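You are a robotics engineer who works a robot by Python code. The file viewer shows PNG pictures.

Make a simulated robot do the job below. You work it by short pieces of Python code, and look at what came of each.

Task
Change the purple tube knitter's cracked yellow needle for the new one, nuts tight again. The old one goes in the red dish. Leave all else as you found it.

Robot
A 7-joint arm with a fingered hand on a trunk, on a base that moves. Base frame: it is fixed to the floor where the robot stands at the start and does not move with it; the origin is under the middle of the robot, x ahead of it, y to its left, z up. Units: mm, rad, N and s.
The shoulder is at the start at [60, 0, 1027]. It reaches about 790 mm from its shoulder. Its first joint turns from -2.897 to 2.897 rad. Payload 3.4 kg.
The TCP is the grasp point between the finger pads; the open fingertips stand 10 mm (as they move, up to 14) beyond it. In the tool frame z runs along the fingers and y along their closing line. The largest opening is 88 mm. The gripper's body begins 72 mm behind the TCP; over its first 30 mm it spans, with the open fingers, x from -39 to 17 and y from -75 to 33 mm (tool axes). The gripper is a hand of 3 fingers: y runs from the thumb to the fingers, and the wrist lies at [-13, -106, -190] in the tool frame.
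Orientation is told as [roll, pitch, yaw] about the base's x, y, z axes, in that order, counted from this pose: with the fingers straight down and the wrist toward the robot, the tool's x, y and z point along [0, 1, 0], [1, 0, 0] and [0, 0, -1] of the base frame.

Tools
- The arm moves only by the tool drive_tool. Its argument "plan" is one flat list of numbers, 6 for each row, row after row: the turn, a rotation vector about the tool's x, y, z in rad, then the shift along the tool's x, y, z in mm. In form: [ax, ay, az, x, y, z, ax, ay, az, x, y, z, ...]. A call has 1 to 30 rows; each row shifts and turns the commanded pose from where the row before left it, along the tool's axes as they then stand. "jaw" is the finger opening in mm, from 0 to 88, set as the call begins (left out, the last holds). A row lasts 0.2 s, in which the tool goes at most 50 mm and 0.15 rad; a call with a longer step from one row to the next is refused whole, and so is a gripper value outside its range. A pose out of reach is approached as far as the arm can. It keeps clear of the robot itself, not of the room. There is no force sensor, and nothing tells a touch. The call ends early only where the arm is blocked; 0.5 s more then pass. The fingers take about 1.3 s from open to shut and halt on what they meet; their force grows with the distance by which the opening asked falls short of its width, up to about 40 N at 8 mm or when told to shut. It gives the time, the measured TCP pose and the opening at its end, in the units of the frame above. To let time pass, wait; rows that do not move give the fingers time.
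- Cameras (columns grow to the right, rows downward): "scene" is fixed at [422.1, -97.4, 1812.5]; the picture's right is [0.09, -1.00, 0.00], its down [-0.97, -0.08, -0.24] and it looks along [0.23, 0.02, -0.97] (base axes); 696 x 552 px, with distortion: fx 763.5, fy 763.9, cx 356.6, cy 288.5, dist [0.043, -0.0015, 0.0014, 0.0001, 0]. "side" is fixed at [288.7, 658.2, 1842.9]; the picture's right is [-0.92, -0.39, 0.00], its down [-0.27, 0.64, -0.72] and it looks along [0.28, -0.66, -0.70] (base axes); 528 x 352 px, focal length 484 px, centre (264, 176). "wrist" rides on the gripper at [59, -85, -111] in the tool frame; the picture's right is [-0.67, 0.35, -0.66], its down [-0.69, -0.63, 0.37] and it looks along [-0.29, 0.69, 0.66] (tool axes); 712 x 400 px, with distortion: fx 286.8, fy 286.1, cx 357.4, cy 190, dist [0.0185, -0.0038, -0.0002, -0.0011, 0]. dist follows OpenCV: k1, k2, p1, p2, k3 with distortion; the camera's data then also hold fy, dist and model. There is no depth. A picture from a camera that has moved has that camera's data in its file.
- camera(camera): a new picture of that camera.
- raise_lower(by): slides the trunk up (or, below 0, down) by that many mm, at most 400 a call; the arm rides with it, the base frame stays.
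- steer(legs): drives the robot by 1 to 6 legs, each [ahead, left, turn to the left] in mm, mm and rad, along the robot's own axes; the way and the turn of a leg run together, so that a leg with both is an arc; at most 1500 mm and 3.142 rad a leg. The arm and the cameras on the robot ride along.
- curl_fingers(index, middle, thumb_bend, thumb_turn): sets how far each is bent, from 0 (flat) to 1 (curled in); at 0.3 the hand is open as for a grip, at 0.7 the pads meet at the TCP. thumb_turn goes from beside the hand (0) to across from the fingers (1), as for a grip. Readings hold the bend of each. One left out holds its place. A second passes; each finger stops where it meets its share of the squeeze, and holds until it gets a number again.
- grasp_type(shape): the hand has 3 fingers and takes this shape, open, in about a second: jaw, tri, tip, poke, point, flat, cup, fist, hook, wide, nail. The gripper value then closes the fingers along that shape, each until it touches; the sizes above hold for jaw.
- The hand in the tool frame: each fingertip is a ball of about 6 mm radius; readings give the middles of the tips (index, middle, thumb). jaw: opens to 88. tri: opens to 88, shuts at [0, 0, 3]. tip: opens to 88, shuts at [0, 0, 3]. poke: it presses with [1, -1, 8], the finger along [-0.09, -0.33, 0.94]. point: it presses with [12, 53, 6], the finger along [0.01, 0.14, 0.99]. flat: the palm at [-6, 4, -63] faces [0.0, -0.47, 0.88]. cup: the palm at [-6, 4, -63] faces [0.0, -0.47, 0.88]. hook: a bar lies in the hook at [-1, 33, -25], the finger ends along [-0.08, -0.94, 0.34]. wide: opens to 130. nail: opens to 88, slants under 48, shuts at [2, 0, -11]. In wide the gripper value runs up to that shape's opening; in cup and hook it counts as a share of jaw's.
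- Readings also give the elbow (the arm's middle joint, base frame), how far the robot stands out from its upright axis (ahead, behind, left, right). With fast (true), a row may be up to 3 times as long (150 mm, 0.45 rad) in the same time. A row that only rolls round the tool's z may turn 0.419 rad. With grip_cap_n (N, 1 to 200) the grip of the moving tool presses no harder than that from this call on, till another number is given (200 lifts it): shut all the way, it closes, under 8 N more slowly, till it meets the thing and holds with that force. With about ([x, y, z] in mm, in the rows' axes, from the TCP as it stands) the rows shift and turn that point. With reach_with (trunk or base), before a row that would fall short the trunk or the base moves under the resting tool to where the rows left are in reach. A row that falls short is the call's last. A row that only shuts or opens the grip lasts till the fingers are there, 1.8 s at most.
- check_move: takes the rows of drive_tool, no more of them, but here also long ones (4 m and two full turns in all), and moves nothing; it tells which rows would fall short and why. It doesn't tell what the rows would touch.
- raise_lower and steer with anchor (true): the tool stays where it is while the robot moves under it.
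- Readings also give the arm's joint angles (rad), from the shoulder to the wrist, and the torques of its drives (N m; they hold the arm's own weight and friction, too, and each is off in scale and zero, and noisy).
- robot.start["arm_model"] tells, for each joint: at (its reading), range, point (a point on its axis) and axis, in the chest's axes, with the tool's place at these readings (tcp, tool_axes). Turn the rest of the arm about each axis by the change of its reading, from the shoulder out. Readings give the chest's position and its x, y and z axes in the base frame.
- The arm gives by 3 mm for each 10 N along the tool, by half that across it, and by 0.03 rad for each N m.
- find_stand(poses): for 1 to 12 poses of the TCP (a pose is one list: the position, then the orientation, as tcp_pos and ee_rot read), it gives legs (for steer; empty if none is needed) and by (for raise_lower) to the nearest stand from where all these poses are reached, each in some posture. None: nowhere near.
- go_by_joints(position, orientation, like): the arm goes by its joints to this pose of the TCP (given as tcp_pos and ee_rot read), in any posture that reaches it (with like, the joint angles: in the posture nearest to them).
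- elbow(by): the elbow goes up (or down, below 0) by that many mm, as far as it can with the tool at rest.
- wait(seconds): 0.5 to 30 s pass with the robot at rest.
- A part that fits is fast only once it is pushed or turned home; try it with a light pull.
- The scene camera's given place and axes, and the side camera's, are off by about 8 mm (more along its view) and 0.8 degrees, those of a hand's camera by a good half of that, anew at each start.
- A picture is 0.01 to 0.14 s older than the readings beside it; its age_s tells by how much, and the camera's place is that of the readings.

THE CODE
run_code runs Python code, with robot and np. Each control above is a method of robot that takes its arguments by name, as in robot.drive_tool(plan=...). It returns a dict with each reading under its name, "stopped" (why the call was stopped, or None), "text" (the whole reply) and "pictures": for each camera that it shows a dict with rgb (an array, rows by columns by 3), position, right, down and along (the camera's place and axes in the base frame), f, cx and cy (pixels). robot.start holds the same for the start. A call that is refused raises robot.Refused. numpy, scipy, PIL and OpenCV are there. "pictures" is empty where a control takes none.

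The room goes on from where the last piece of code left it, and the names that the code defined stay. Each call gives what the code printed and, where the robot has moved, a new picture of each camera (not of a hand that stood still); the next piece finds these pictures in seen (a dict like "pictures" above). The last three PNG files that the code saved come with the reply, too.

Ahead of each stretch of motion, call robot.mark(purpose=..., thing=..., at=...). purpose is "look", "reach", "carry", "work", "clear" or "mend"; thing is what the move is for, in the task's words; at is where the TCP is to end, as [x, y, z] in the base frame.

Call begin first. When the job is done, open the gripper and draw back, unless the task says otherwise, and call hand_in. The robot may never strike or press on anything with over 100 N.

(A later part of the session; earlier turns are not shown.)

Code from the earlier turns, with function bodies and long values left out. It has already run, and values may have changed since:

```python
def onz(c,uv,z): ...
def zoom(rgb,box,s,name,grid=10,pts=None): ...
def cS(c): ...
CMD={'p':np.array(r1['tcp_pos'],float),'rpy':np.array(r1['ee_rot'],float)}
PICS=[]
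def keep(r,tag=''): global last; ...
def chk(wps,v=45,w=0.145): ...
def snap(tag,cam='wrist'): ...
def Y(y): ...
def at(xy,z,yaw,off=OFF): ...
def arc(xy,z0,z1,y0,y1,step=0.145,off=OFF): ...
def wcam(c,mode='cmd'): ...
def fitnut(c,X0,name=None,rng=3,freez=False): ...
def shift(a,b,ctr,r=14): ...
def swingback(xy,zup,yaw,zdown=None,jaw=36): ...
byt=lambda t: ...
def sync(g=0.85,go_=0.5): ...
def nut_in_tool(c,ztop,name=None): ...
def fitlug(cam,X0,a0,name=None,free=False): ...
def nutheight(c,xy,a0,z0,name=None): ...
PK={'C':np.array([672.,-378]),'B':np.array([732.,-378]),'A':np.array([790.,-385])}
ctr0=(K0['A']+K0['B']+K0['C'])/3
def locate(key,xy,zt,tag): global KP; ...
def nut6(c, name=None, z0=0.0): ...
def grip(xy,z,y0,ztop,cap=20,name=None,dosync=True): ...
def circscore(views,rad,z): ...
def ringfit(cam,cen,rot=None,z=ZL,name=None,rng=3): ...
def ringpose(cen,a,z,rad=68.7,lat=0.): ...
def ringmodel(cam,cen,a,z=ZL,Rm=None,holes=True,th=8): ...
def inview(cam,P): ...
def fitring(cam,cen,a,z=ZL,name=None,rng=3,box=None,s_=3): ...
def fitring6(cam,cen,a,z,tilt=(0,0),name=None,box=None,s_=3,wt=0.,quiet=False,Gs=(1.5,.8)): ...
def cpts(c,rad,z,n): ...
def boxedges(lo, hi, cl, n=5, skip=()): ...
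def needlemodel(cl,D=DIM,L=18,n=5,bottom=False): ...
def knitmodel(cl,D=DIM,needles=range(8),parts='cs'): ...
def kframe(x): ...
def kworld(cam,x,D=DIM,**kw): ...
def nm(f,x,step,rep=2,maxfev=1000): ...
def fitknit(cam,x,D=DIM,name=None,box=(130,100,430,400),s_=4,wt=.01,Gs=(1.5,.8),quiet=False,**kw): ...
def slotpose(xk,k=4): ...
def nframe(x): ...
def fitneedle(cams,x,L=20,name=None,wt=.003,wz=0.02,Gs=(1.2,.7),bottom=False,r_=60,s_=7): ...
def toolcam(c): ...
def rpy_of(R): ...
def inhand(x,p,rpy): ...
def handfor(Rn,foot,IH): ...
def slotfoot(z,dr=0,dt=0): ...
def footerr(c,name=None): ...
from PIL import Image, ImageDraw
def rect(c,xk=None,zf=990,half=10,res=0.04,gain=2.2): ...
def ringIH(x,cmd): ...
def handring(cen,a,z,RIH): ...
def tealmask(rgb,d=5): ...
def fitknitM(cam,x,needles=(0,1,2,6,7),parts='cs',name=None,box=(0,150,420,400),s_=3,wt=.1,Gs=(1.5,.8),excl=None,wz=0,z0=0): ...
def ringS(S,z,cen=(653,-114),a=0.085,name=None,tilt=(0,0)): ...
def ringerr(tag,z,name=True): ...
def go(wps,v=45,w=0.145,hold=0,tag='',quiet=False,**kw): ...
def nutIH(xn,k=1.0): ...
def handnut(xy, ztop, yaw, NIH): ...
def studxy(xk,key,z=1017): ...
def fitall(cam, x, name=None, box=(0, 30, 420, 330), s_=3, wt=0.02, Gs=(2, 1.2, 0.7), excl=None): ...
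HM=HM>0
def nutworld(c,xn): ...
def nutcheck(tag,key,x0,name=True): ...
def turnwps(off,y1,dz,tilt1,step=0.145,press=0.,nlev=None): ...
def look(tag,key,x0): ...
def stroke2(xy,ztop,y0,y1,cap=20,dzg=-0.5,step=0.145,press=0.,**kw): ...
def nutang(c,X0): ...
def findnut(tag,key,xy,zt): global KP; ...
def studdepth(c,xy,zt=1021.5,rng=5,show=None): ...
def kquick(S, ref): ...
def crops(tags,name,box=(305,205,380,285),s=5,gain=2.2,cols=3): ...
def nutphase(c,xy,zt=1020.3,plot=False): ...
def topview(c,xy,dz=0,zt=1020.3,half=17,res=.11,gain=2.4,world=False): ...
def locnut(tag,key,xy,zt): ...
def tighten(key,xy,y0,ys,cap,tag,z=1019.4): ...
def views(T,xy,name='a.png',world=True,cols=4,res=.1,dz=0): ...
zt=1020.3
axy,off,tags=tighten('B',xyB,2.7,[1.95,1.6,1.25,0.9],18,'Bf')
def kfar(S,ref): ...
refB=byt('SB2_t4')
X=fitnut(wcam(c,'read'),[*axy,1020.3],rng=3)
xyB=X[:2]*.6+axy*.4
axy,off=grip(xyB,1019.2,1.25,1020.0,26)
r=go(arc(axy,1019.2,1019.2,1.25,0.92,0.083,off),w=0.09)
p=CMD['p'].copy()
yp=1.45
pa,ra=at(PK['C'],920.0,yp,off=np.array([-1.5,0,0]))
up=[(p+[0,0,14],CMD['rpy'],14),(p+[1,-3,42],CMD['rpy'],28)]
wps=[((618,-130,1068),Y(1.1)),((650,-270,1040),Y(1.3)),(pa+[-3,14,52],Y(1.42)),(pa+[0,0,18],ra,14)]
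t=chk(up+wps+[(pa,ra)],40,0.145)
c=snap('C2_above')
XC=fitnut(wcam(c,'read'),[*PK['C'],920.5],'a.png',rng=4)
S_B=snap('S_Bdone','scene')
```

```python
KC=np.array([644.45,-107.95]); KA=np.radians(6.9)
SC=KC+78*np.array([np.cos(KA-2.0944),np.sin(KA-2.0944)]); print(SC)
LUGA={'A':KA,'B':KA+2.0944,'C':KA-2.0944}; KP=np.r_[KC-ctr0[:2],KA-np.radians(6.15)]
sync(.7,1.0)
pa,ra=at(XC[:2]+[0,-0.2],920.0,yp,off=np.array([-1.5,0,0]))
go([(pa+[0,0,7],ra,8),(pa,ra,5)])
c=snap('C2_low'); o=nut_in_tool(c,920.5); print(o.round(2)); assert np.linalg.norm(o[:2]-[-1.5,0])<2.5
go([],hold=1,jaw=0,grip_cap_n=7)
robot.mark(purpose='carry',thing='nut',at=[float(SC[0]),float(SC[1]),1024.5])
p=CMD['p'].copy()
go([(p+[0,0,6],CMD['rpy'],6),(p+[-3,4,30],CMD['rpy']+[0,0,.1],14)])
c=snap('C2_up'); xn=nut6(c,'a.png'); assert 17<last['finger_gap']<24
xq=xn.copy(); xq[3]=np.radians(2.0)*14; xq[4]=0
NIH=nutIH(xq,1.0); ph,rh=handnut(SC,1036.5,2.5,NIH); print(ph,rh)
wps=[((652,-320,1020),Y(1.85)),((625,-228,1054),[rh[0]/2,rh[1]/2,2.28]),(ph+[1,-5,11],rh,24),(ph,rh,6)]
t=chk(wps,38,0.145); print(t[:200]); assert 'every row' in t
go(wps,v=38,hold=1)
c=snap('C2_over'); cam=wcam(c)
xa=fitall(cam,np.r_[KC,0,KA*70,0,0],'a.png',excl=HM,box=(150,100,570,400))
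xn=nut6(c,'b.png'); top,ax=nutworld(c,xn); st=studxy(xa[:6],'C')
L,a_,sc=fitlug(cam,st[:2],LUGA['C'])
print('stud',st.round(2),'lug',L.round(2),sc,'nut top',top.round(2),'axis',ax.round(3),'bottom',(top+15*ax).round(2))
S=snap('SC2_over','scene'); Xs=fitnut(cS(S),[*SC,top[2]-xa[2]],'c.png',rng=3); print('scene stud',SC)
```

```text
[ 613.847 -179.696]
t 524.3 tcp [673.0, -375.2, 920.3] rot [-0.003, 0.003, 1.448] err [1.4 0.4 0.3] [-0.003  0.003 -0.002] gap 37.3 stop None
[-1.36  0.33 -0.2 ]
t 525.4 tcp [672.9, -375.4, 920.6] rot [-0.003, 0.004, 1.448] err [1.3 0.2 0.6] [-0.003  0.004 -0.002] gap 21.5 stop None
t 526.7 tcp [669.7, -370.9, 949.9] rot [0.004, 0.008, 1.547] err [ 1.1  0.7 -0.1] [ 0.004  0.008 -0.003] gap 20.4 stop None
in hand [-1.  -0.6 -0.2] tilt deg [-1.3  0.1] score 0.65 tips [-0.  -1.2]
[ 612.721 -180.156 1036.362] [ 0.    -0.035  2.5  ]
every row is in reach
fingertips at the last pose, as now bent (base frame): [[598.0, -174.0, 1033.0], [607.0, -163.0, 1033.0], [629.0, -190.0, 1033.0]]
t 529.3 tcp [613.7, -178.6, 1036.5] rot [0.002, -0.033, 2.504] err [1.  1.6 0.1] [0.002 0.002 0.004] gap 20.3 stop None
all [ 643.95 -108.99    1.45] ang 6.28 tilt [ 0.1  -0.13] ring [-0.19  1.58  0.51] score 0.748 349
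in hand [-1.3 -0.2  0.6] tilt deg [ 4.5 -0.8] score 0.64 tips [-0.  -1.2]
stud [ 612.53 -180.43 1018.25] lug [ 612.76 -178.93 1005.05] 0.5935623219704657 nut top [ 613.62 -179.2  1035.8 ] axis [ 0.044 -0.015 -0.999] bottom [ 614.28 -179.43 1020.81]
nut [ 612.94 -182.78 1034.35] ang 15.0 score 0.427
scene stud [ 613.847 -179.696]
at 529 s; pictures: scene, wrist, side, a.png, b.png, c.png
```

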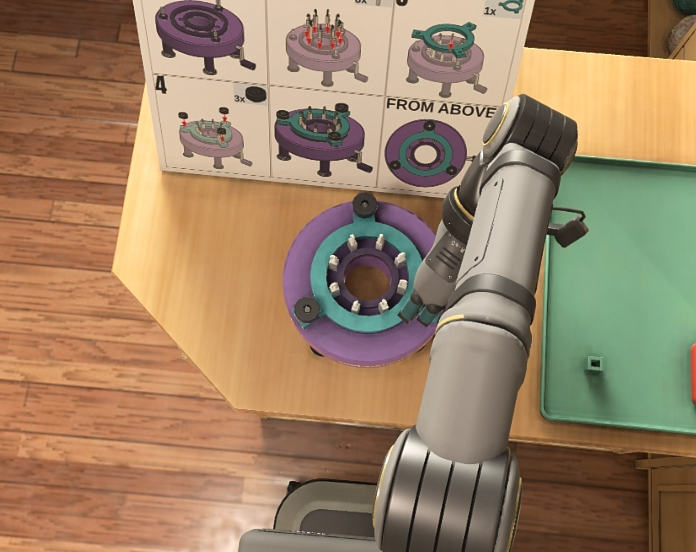

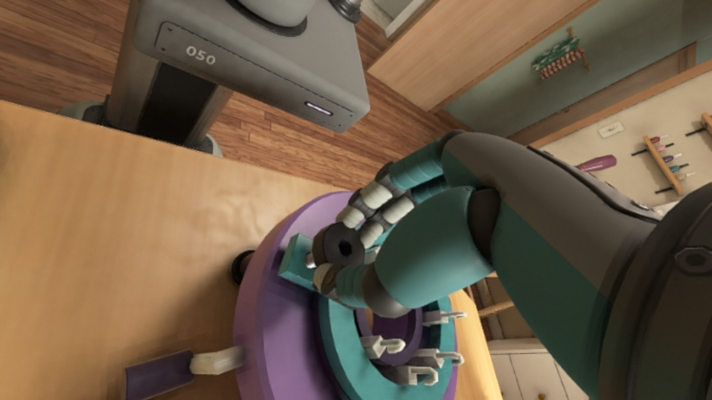

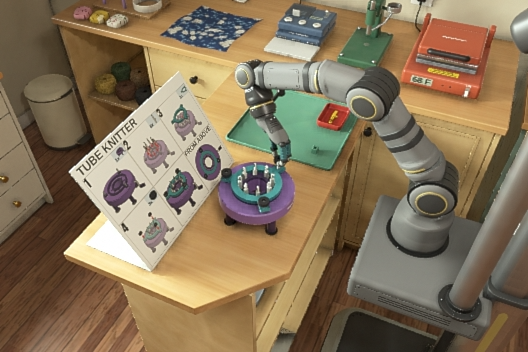

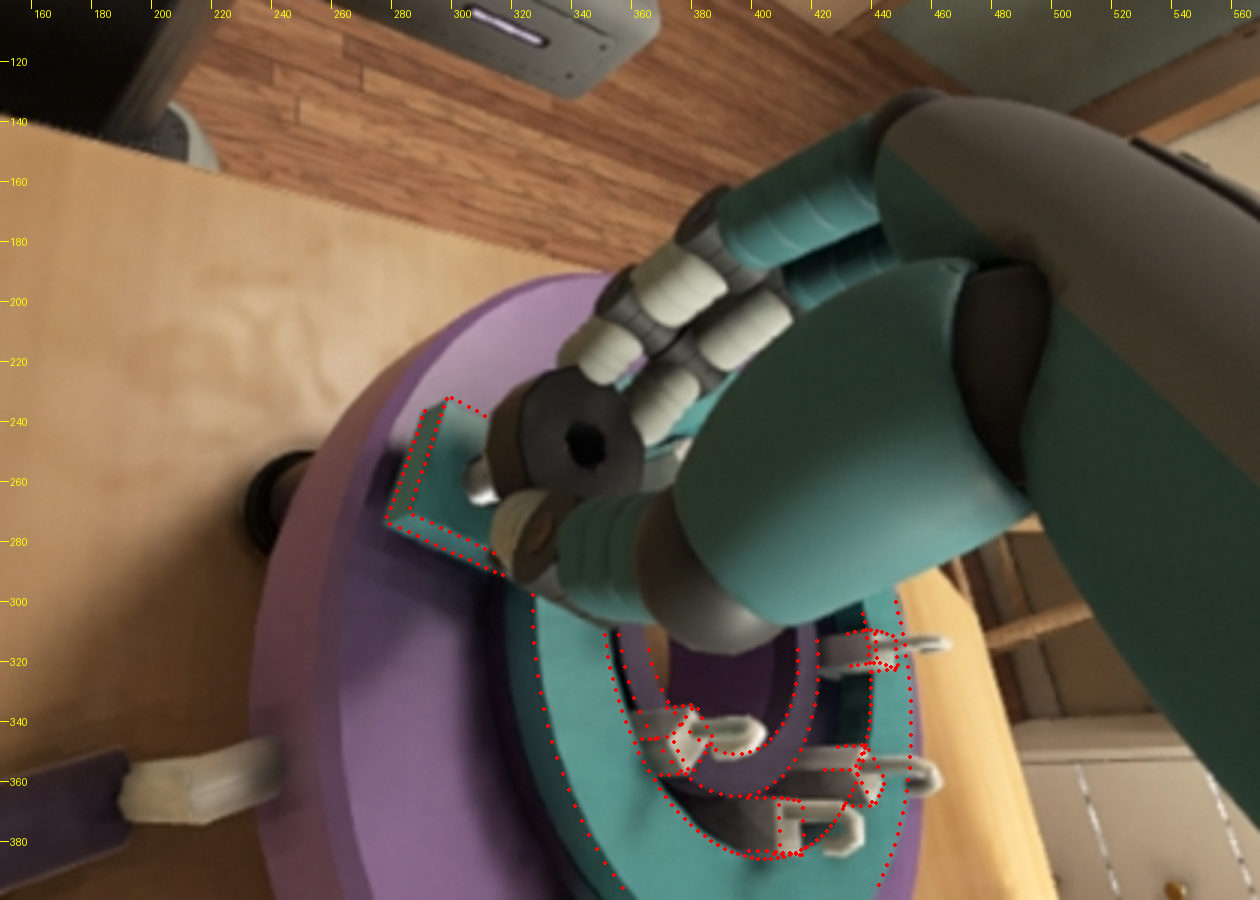

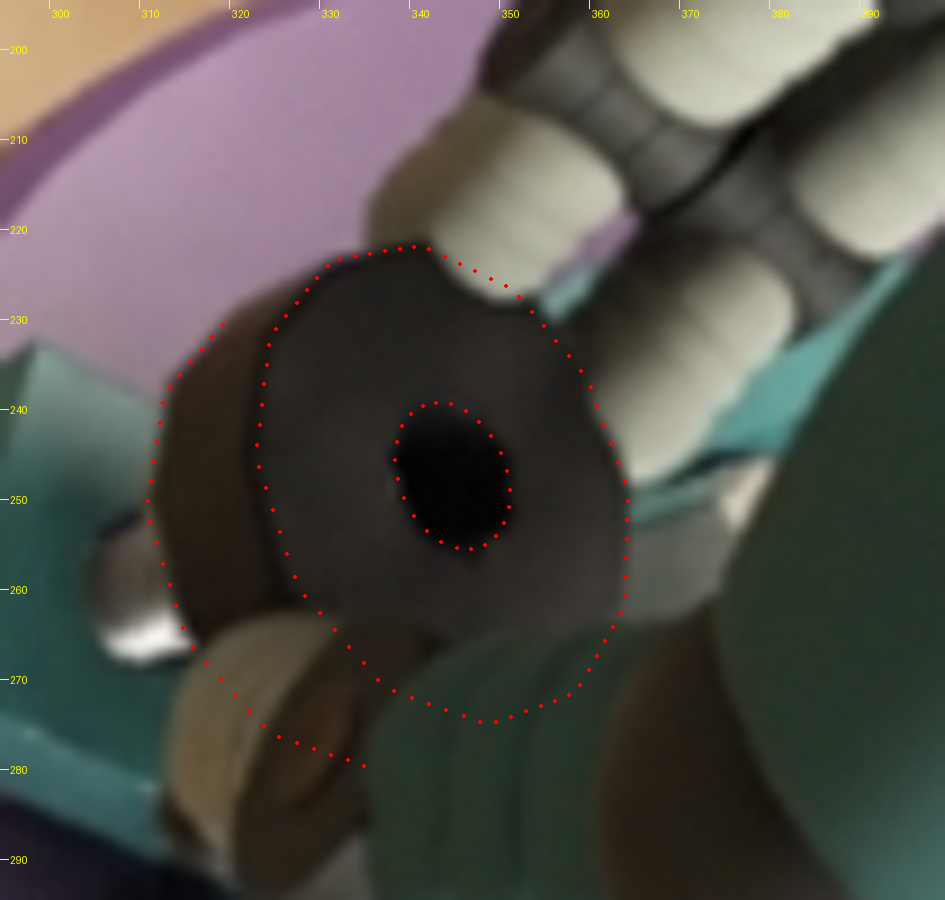

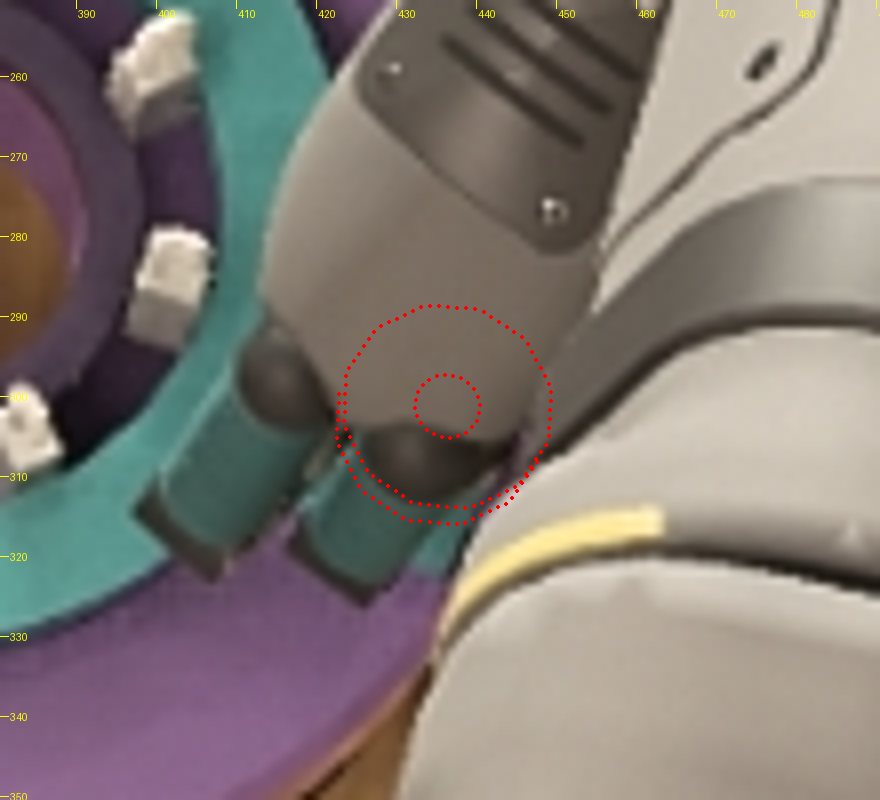

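```python
p=CMD['p']+[-1.1,-0.5,0]
go([(p+[0,0,-1.2],CMD['rpy'],1.5),(p+[0,0,-10.6],CMD['rpy'],2.4)],hold=1)
xa,xn,top=nutcheck('C2_on','C',xa)
print(nutheight(byt('C2_on'),SC,LUGA['C'],1025))
```

```text
t 530.8 tcp [612.8, -178.5, 1024.0] rot [0.002, -0.033, 2.504] err [ 1.2  2.2 -1.8] [0.002 0.002 0.004] gap 20.1 stop None
all [ 643.34 -109.2     1.85] ang 6.36 tilt [-0.05 -0.15] ring [-0.26  1.34  0.57] score 0.751 333
in hand [-0.3 -0.8 -0.5] tilt deg [ 3.2 -0.9] score 0.62 tips [-0.  -1.4]
stud [ 612.02 -180.64 1018.83] nut top [ 612.49 -180.87 1026.2 ] rel z 1024.36 axis [ 0.026 -0.    -1.   ] tq [ 0.01 -7.46 -0.43 -5.18  0.07  0.59  0.  ]
(array([ 614.16, -178.23]), np.float64(-111.7), np.float64(0.62), np.float64(1024.24), array([-0.52, -0.18]))
at 531 s; pictures: scene, wrist, side, b.png
```

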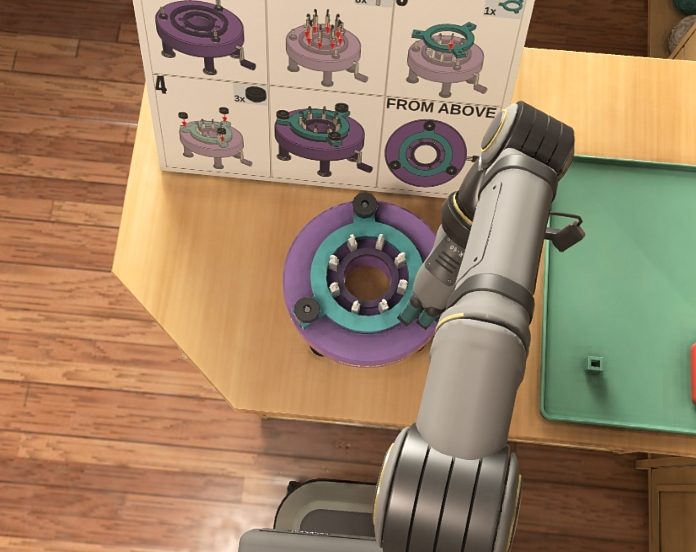

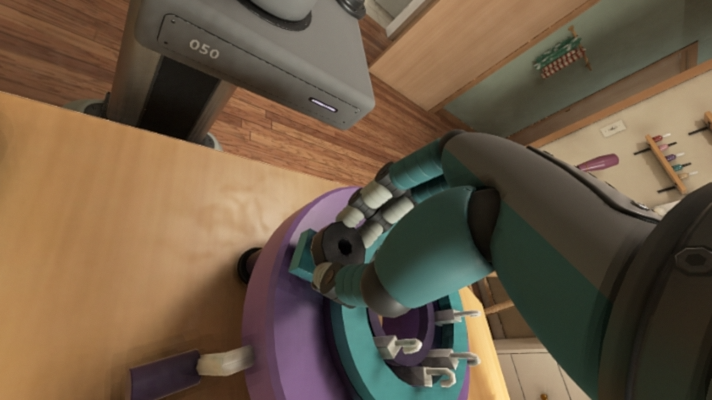

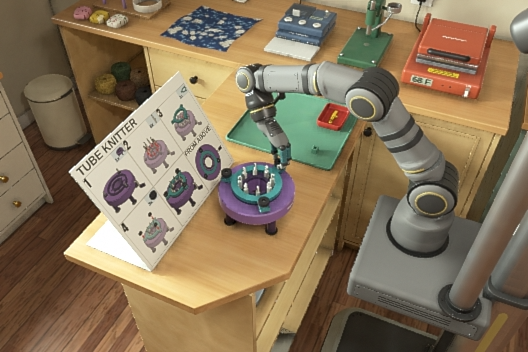

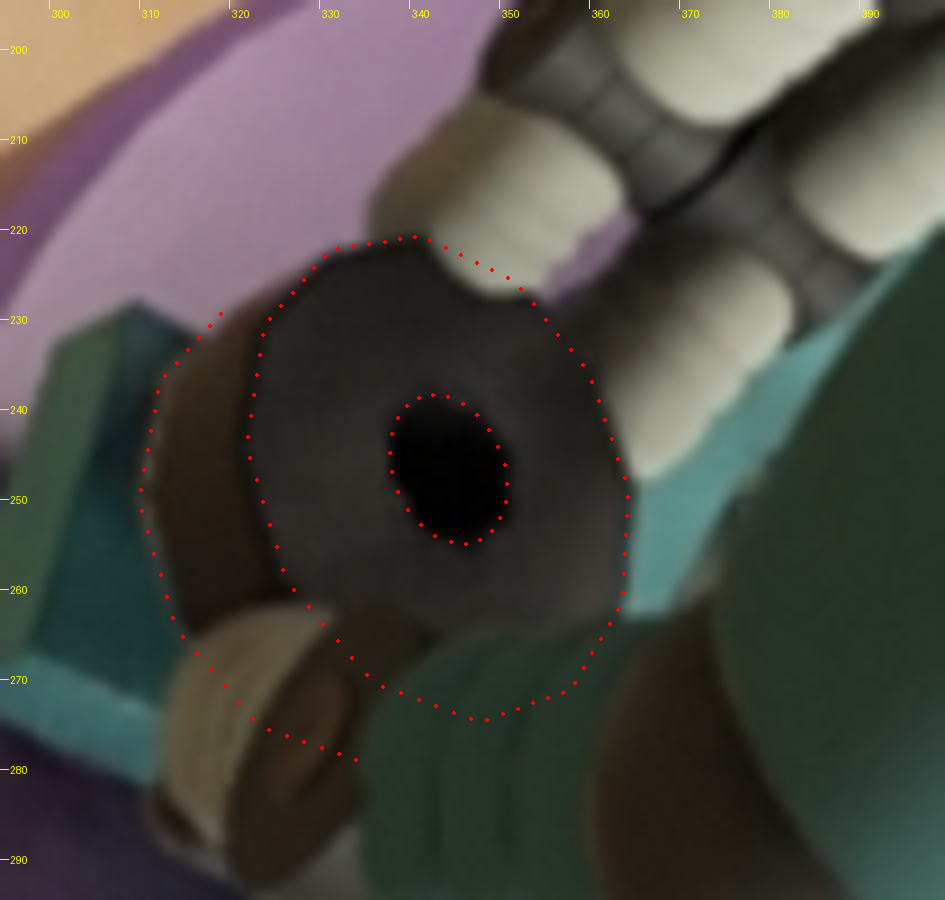

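```python
robot.mark(purpose='work',thing='nut',at=[float(SC[0]),float(SC[1]),1020.5])
S_A=S_B
wps=turnwps(np.array([-0.6,-0.7,3.]),-2.6,-1.25*5.1/6.283,(0.0,-0.025),step=0.1701,press=0.7,nlev=20)
t=chk(wps,45,0.171); print(len(wps),t[:200]); assert 'every row' in t
go(wps,w=0.171,fast=True)
c=snap('C2_t1'); xn=nut6(c); res=nutheight(c,SC,LUGA['C'],1023.5,'a.png'); print(res)
k=kquick(snap('SC2_t1','scene'),S_A); print(k,last['joint torques'],last['joint angles'])
assert 1021.5<res[3]<1024.3
sync(.6,.7)
xyC=(np.array(res[0])+np.array([613.8,-178.8]))/2; zt=1023.2
r=swingback(xyC,zt+17.5,2.5,zdown=zt+5,jaw=36)
xyC=locnut('C2_l1','C',xyC,zt)
```

```text
30 every row is in reach
fingertips at the last pose, as now bent (base frame): [[603.0, -192.0, 1022.0], [596.0, -180.0, 1022.0], [630.0, -171.0, 1021.0]]
t 537.3 tcp [613.1, -179.7, 1023.6] rot [0.002, -0.027, -2.598] err [ 0.9  1.7 -0.4] [ 0.002 -0.002  0.002] gap 21.7 stop None
in hand [-0.2 -1.4 -0.5] tilt deg [4.  0.7] score 0.61 tips [ 0.  -1.5]
(array([ 612.98, -178.06]), np.float64(-112.6), np.float64(0.64), np.float64(1022.53), array([-0.03, -0.6 ]))
[-0.034  0.022  0.093  6.   ] [0.13, -7.7, 1.14, -6.75, -0.22, 0.72, 0.09] [0.188, 0.56, 0.457, 1.436, -0.415, 1.859, 2.901]
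t 542.8 tcp [613.1, -179.2, 1029.7] rot [0.005, 0.002, 2.498] err [0.3 0.  1.5] [ 0.005  0.002 -0.002] gap 35.2 stop None
C2_l1 lug [ 614.23 -177.58] -112.8 0.59 h 1022.6 [0.07 0.02] nut [ 614.6 -178.4] knit [-0.05  0.04 -0.   10.  ] depth (np.float64(9.21), np.float64(3.77), np.float64(0.85))
at 543 s; pictures: scene, wrist, side, a.png
```

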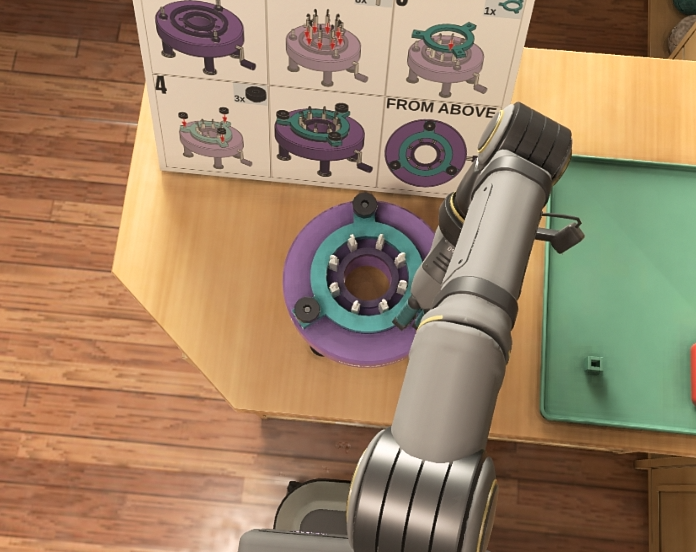

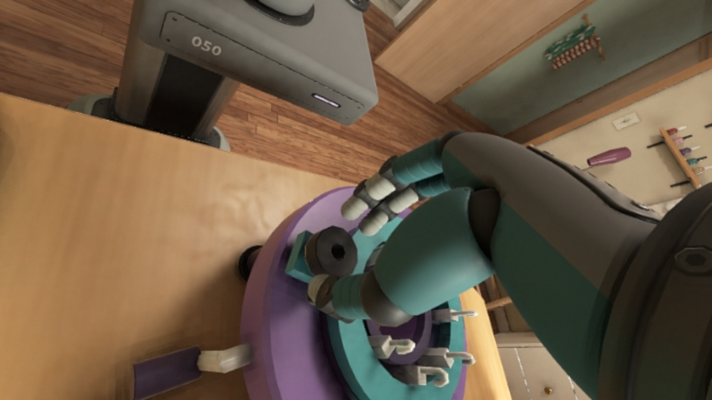

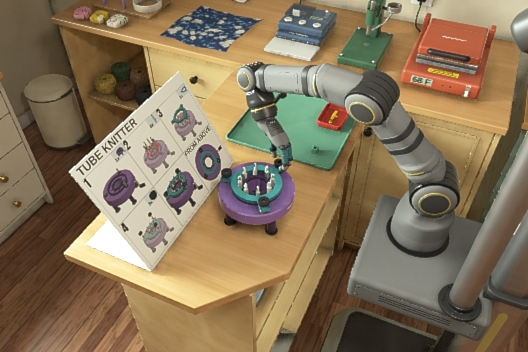

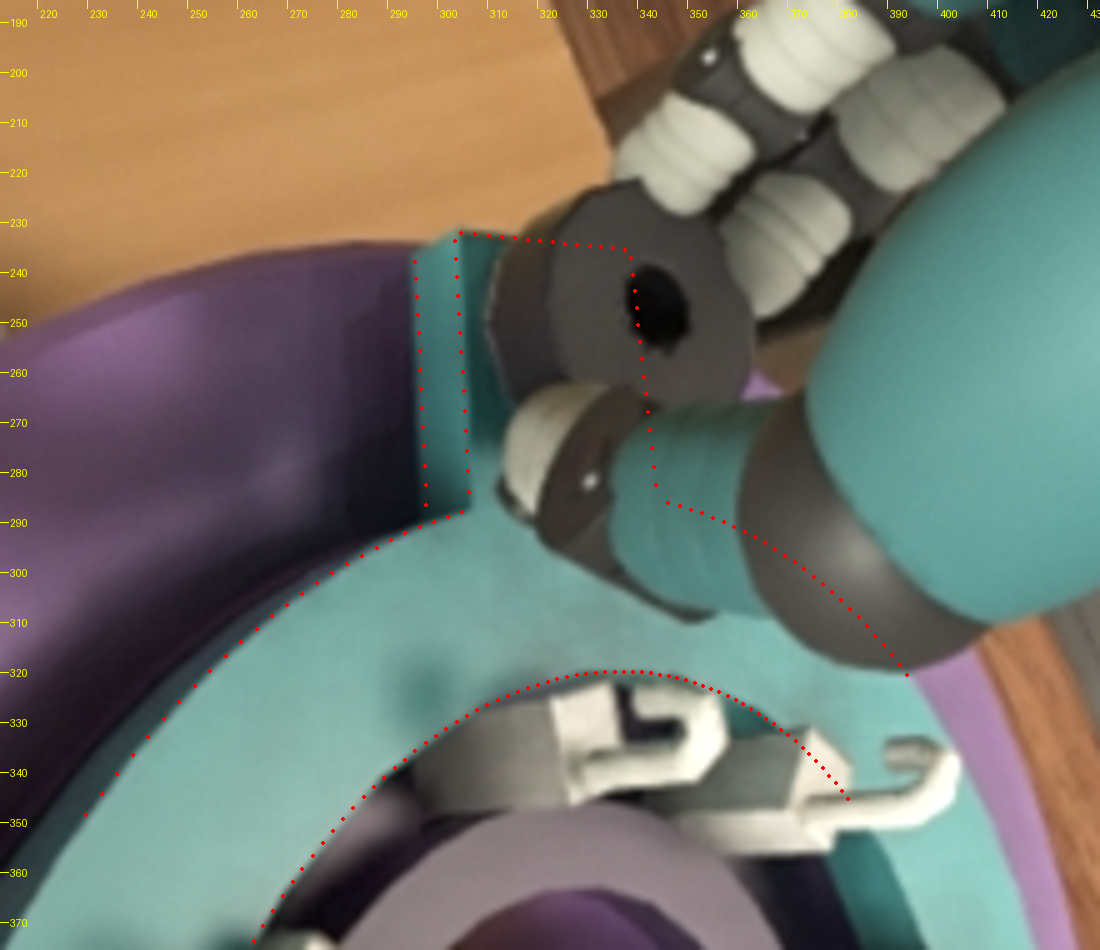

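```python
zt,axy,off=stroke2(xyC,1023.0,2.5,-2.6,cap=6,dzg=1.1,step=0.1701,fast=True)
c=snap('C2_t2'); print(nutheight(c,axy,LUGA['C'],zt),studdepth(c,axy,zt,3),kquick(snap('SC2_t2','scene'),S_A))
sync(.6,.7); zt=1021.9
r=swingback(axy,zt+18.5,2.5,zdown=zt+5.5,jaw=36)
xyC=locnut('C2_l2','C',axy,zt)
```

```text
t 544.7 err before [-0.2 -0.8 -0.3] after [-0.1  0.3 -0.2] pic [-0.6 -1.4  0.1] tips [-2.2 -0.8] 18.4 axis [ 614.6 -178.6]
t 551.2 tcp [613.5, -179.7, 1023.8] rot [0.004, -0.002, -2.596] err [-0.6  0.   0.8] [ 0.004 -0.002  0.004] gap 19.6 stop None
[[6.8, 16.1, 3.9], [-9.5, 15.5, 2.9], [-0.3, -18.1, 1.5]] [-1.63 -8.01  2.43 -5.9   0.24  0.35 -0.03]
(array([ 612.55, -178.33]), np.float64(-112.6), np.float64(0.65), np.float64(1021.45), array([-0.05, -0.85])) (np.float64(5.91), np.float64(4.47), np.float64(0.89)) [-0.07   0.043  0.061  6.   ]
t 556.9 tcp [612.7, -178.2, 1028.1] rot [-0.002, 0.0, 2.5] err [-1.   1.1  0.7] [-0.002  0.     0.   ] gap 36.1 stop None
C2_l2 lug [ 613.27 -177.06] -112.6 0.6 h 1021.76 [-0.07 -0.02] nut [ 613.2 -177.9] knit [-0.05  0.02 -0.   10.  ] depth (np.float64(6.2), np.float64(3.72), np.float64(0.86))
at 557 s; pictures: scene, wrist, side
```

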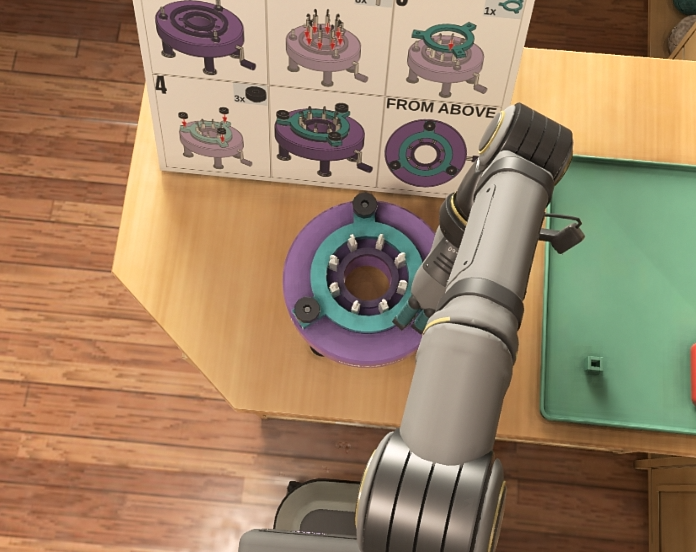

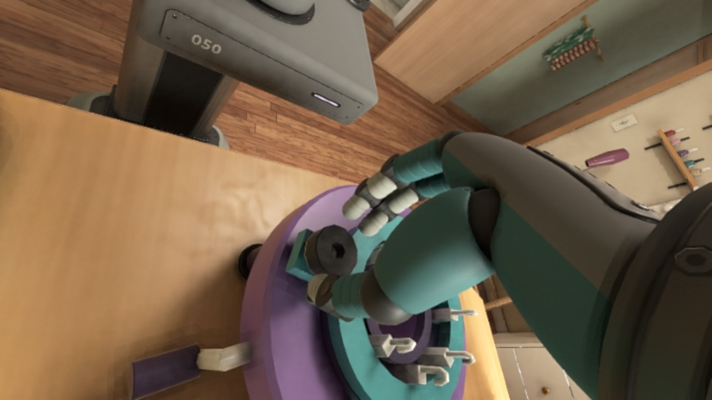

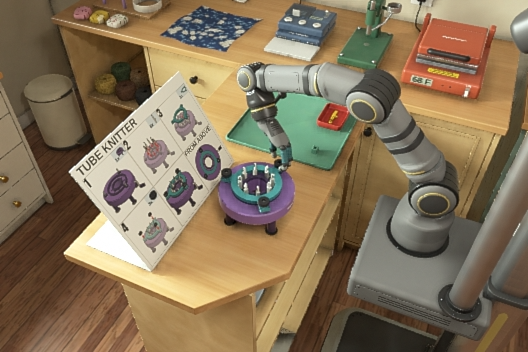

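```python
zt,axy,off=stroke2(xyC,1021.9,2.5,-2.6,cap=6,dzg=2.0,step=0.1701,fast=True)
c=snap('C2_t3'); print(nutheight(c,axy,LUGA['C'],zt),studdepth(c,axy,zt,3),kquick(snap('SC2_t3','scene'),S_A))
sync(.6,.7); zt=1020.9
r=swingback(axy,zt+19,0.3,zdown=zt+7,jaw=34)
xyC=locnut('C2_l3','C',axy,zt)
zoom(byt('C2_l3')['rgb'],(280,160,460,320),6,'a.png')
```

```text
t 559.0 err before [ 0.6  0.2 -0.7] after [ 0.5  0.1 -0.8] pic [-0.7 -1.2  0.4] tips [-0.2 -1.1] 18.5 axis [ 614.6 -178.8]
t 565.6 tcp [614.1, -179.3, 1023.4] rot [-0.001, -0.001, -2.604] err [0.4 0.1 0.6] [-0.001 -0.001 -0.004] gap 19.9 stop None
[[4.9, 16.0, 2.9], [-10.4, 15.0, 4.4], [1.0, -17.7, 3.1]] [-1.83 -7.71  2.62 -7.35  0.2   0.4   0.04]
(array([ 612.71, -176.94]), np.float64(-112.3), np.float64(0.65), np.float64(1021.22), array([-0.06, -0.62])) (np.float64(4.84), np.float64(3.89), np.float64(0.9)) [-0.046  0.03   0.074  6.   ]
t 569.8 tcp [613.5, -179.2, 1028.6] rot [-0.001, 0.001, 0.3] err [-0.4 -1.7  0.7] [-0.001  0.001  0.   ] gap 32.1 stop None
C2_l3 lug [ 614.97 -179.53] -112.1 0.62 h 1021.88 [-0.42 -1.24] nut [ 615.  -180.9] knit [-0.05  0.04 -0.01 10.  ] depth (np.float64(5.26), np.float64(3.96), np.float64(0.86))
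at 570 s; pictures: scene, wrist, side, a.png
```

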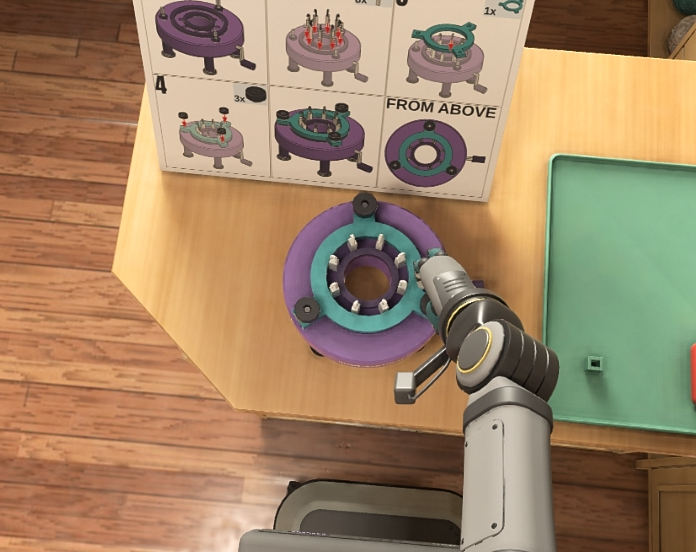

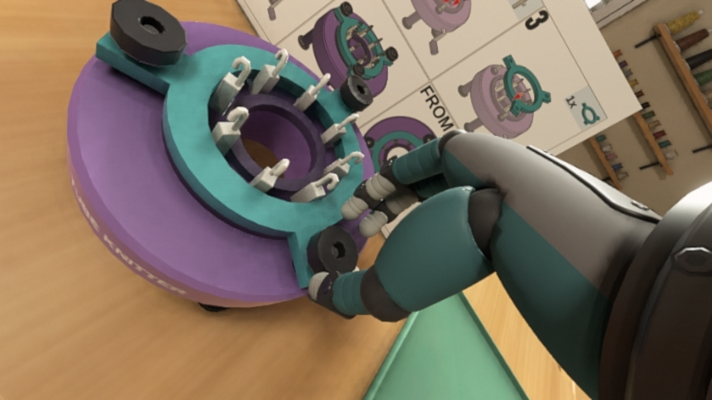

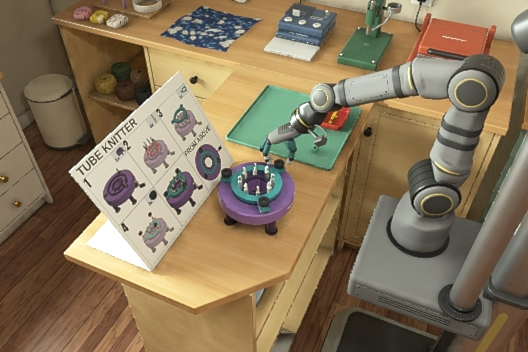

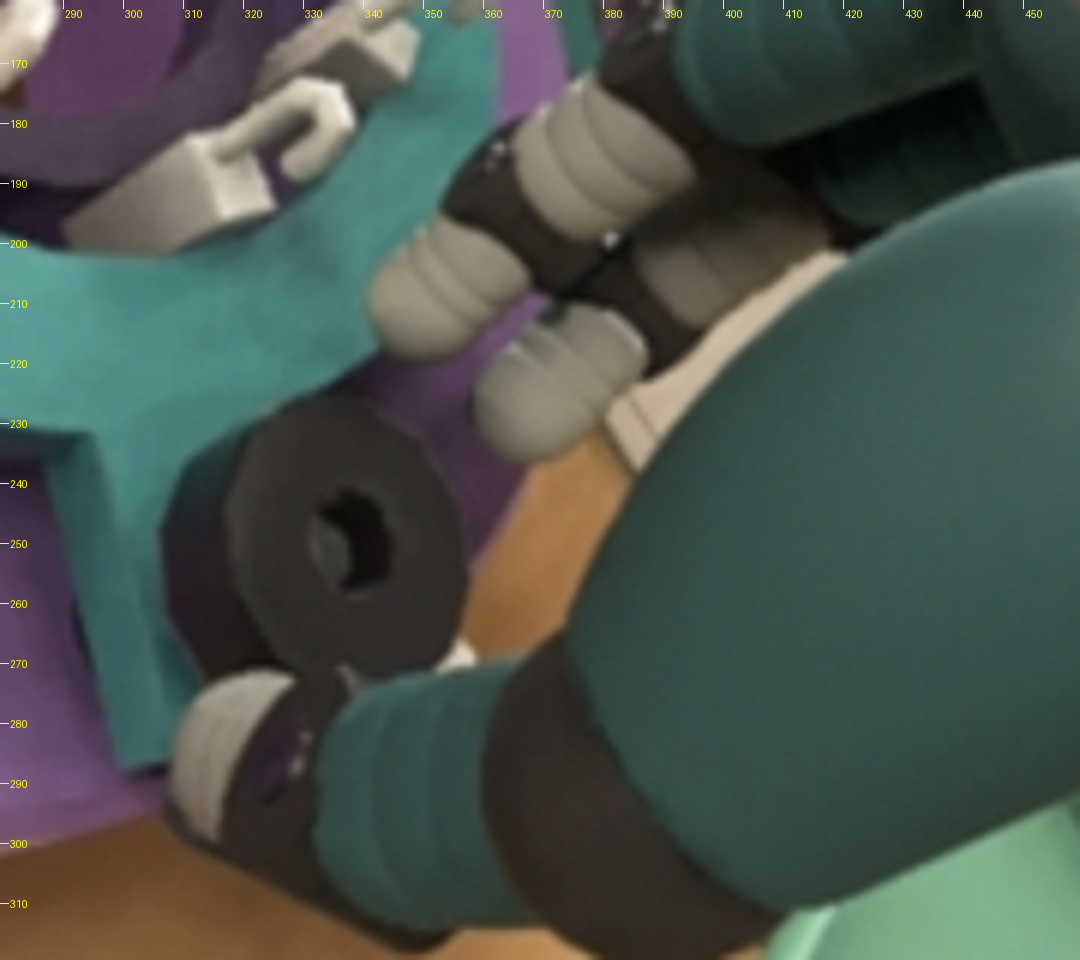

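```python
zt,axy,off=stroke2(xyC,1021.0,0.3,-2.6,cap=6,dzg=0.0,step=0.1707,fast=True)
c=snap('C2_t4'); print(nutheight(c,axy,LUGA['C'],zt),studdepth(c,axy,zt,3),kquick(snap('SC2_t4','scene'),S_A))
sync(.6,.7); zt=1020.4
r=swingback(axy,zt+19,0.3,zdown=zt+7,jaw=34)
xyC=locnut('C2_l4','C',axy,zt)
print('orig tight',studdepth(byt('C_low'),(622,-187),1020.5,3),nutheight(byt('C_low'),(622,-187),np.radians(-113.3),1020.5))
idx=[i for i,p in enumerate(PICS) if p['tag']=='C_grip'][0]; print(studdepth(PICS[idx],(621,-187),1020.5,3))
```

```text
t 572.6 err before [0.9 0.8 0.7] after [1.2 1.1 0.7] pic [-2.4 -0.6 -0.1] tips [-1.9 -0.3] 17.2 axis [ 616.2 -180.1]
t 576.5 tcp [617.2, -180.2, 1021.1] rot [0.003, 0.002, -2.591] err [0.7 1.8 0.7] [0.003 0.002 0.009] gap 20.0 stop None
[[5.5, 17.1, 3.6], [-10.0, 17.7, 1.9], [0.8, -16.6, 2.8]] [ 1.04 -7.54  1.02 -8.14 -0.33 -0.2   0.11]
(array([ 614.1 , -178.47]), np.float64(-112.3), np.float64(0.64), np.float64(1020.11), array([-0.06, -0.92])) (np.float64(4.28), np.float64(4.21), np.float64(0.91)) [ 0.127 -0.123  0.247  4.   ]
t 580.6 tcp [615.9, -180.4, 1028.3] rot [-0.002, -0.001, 0.298] err [ 0.8 -1.3  0.9] [-0.002 -0.001 -0.002] gap 31.1 stop None
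C2_l4 lug [ 616.02 -179.75] -111.6 0.63 h 1021.24 [-0.41 -1.24] nut [ 615.9 -181.1] knit [ 0.16 -0.14  0.21 10.  ] depth (np.float64(4.95), np.float64(4.19), np.float64(0.85))
orig tight (np.float64(4.37), np.float64(4.1), np.float64(0.81)) (array([ 622.02, -187.45]), np.float64(-113.4), np.float64(0.66), np.float64(1020.36), array([0.  , 0.05]))
(np.float64(4.19), np.float64(4.46), np.float64(0.93))
at 581 s; pictures: scene, wrist, side
```

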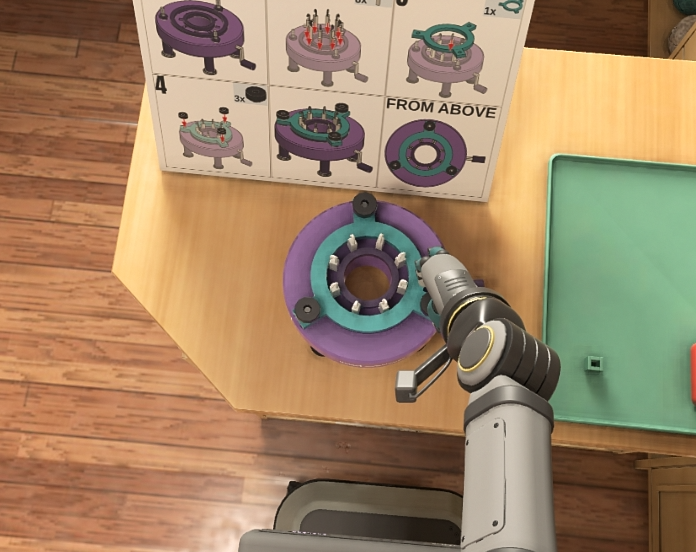

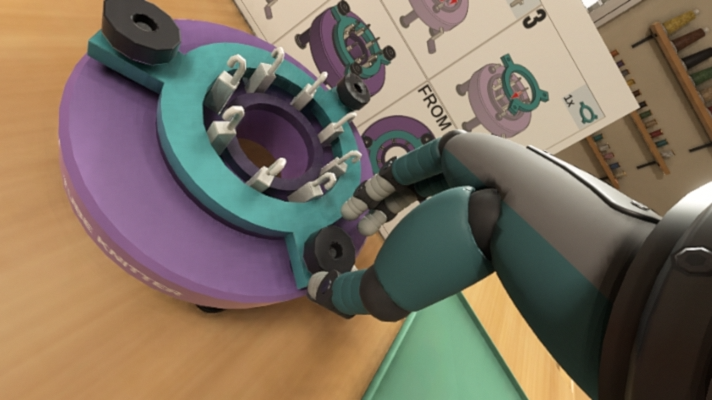

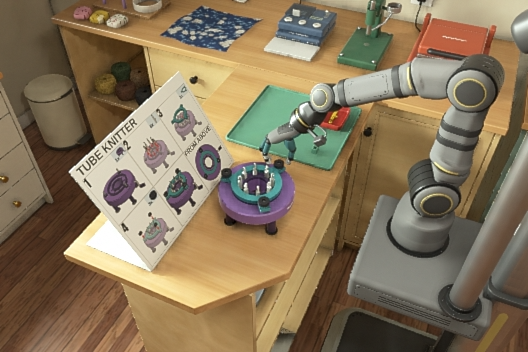

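```python
xyC=np.array([615.2,-179.8])
axy,off,tags=tighten('C',xyC,0.3,[-0.45,-0.8,-1.15],18,'Cf',z=1019.6)
views(['C2_l4']+tags,axy,'a.png',cols=3,res=.09); views(tags,axy,'b.png',world=False,cols=2,res=.08)
```

```text
t 582.6 err before [-0.8  0.3  0.2] after [-1.   1.9 -0.5] pic [-3.6  0.9 -1.7] tips [-3.  -0.1] 16.6 axis [ 615.6 -180. ]
-0.45 yawerr -0.001 [-0.03  0.    0.03 10.  ] [[3.8, 13.6, 4.4], [-8.7, 15.0, 3.2], [-0.9, -17.5, 2.0]] [0.3, -3.37, 0.56, -7.32, -0.1, 0.08, 0.04]
-0.8 yawerr -0.002 [ 0.03 -0.04  0.05  6.  ] [[3.8, 13.6, 4.4], [-10.0, 15.1, 3.3], [0.0, -15.8, 1.7]] [-1.12, -3.75, 1.24, -7.24, -0.09, 0.09, 0.03]
-1.15 yawerr -0.001 [-0.07 -0.09  0.12  4.  ] [[3.9, 12.5, 4.3], [-10.2, 16.4, 3.2], [-0.8, -15.7, 2.3]] [-1.34, -4.59, 1.23, -7.15, -0.05, 0.29, 0.07]
at 586 s; pictures: scene, wrist, side, a.png, b.png
```

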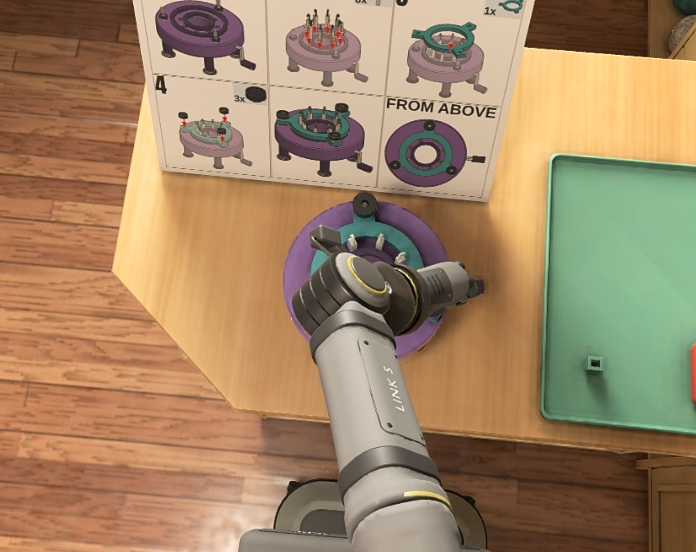

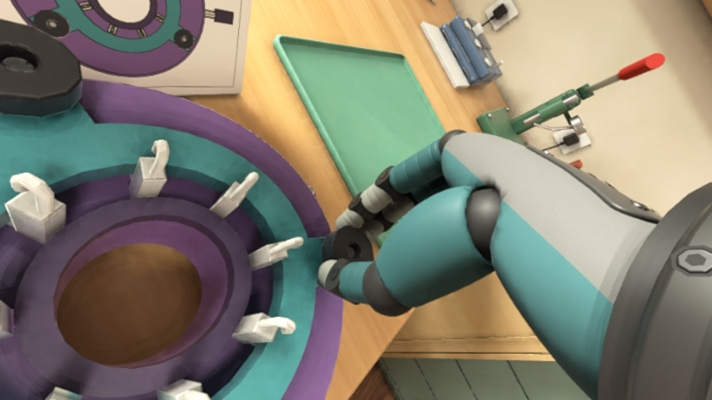

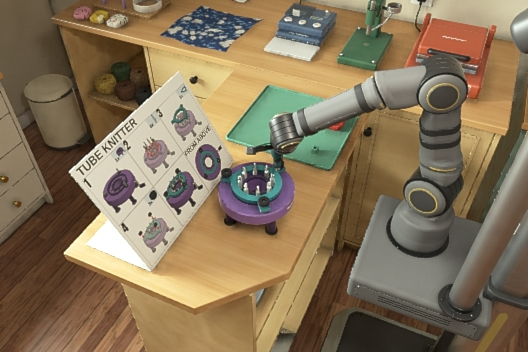

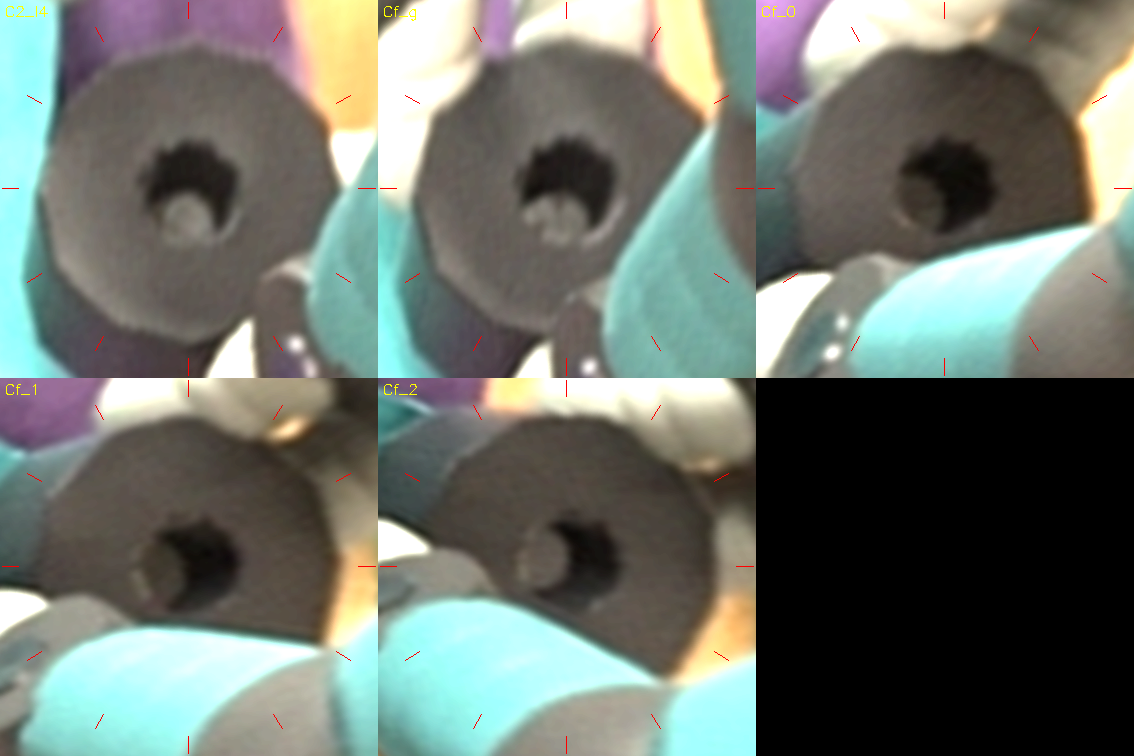

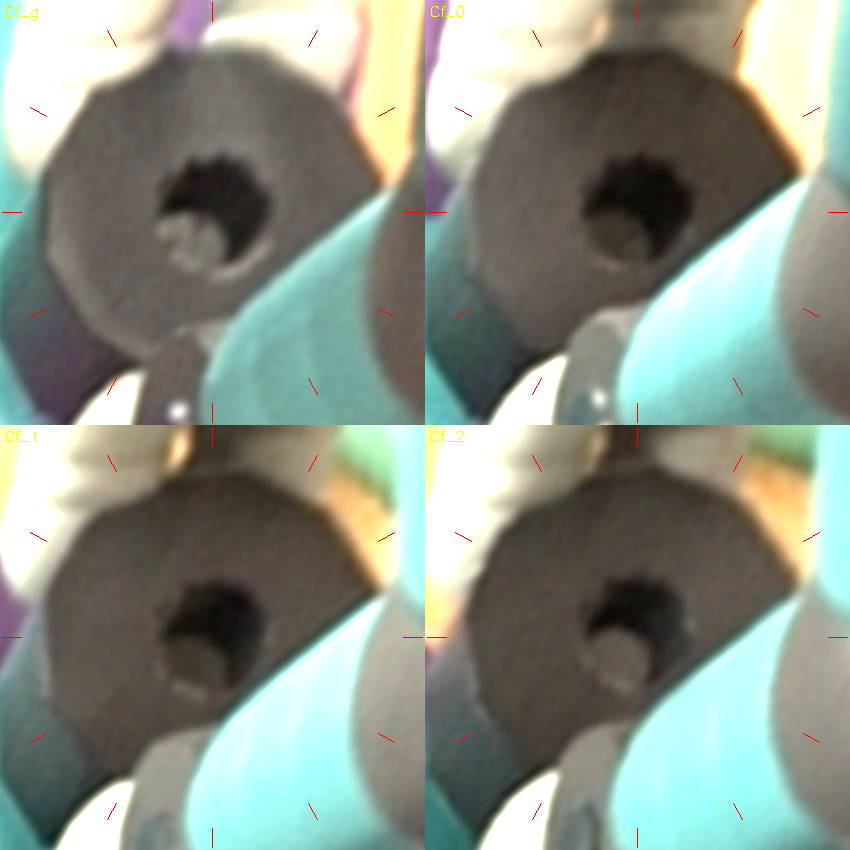

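```python
def more(axy,off,y,ys,tag,z,ref,i0=0):
    tags=[]
    for i,y1 in enumerate(ys):
        r=go(arc(axy,z,z,y,y1,0.125,off),w=0.126,quiet=True); y=y1
        S=snap('S%s_%d'%(tag,i+i0),'scene'); k=kquick(S,ref); c=snap('%s_%d'%(tag,i+i0)); tags.append(c['tag'])
        print(round(y,2),'yawerr',round(r['ee_rot'][2]-y,3),None if k is None else k.round(2),kfar(S,ref),r['fingertips'],r['joint torques'])
        if k is not None and k[3]>=4 and (abs(k[2])>1.3 or np.linalg.norm(k[:2])>3): break
        if abs(r['fingertips'][2][0])>4 or r['joint torques'][-1]>0.2: break
    return tags
refC=byt('SC2_l4')
tags+=more(axy,off,-1.15,[-1.5,-1.85,-2.2],'Cf',1019.6,refC,3)
views(tags[-4:],axy,'a.png',cols=2,res=.08); views(tags[-4:],axy,'b.png',world=False,cols=2,res=.08)
```

```text
-1.5 yawerr 0.009 None [None, None, None, None] [[3.9, 12.5, 4.3], [-9.8, 16.7, 2.3], [-2.4, -16.4, 1.9]] [-0.95, -5.59, 1.91, -6.56, 0.2, 0.52, 0.03]
-1.85 yawerr 0.003 None [None, None, None, None] [[3.0, 12.1, 3.7], [-8.8, 17.1, 2.7], [-4.4, -16.1, 2.1]] [-1.95, -5.47, 3.03, -5.39, 0.69, 0.54, 0.04]
at 588 s; pictures: scene, wrist, side, a.png, b.png
```

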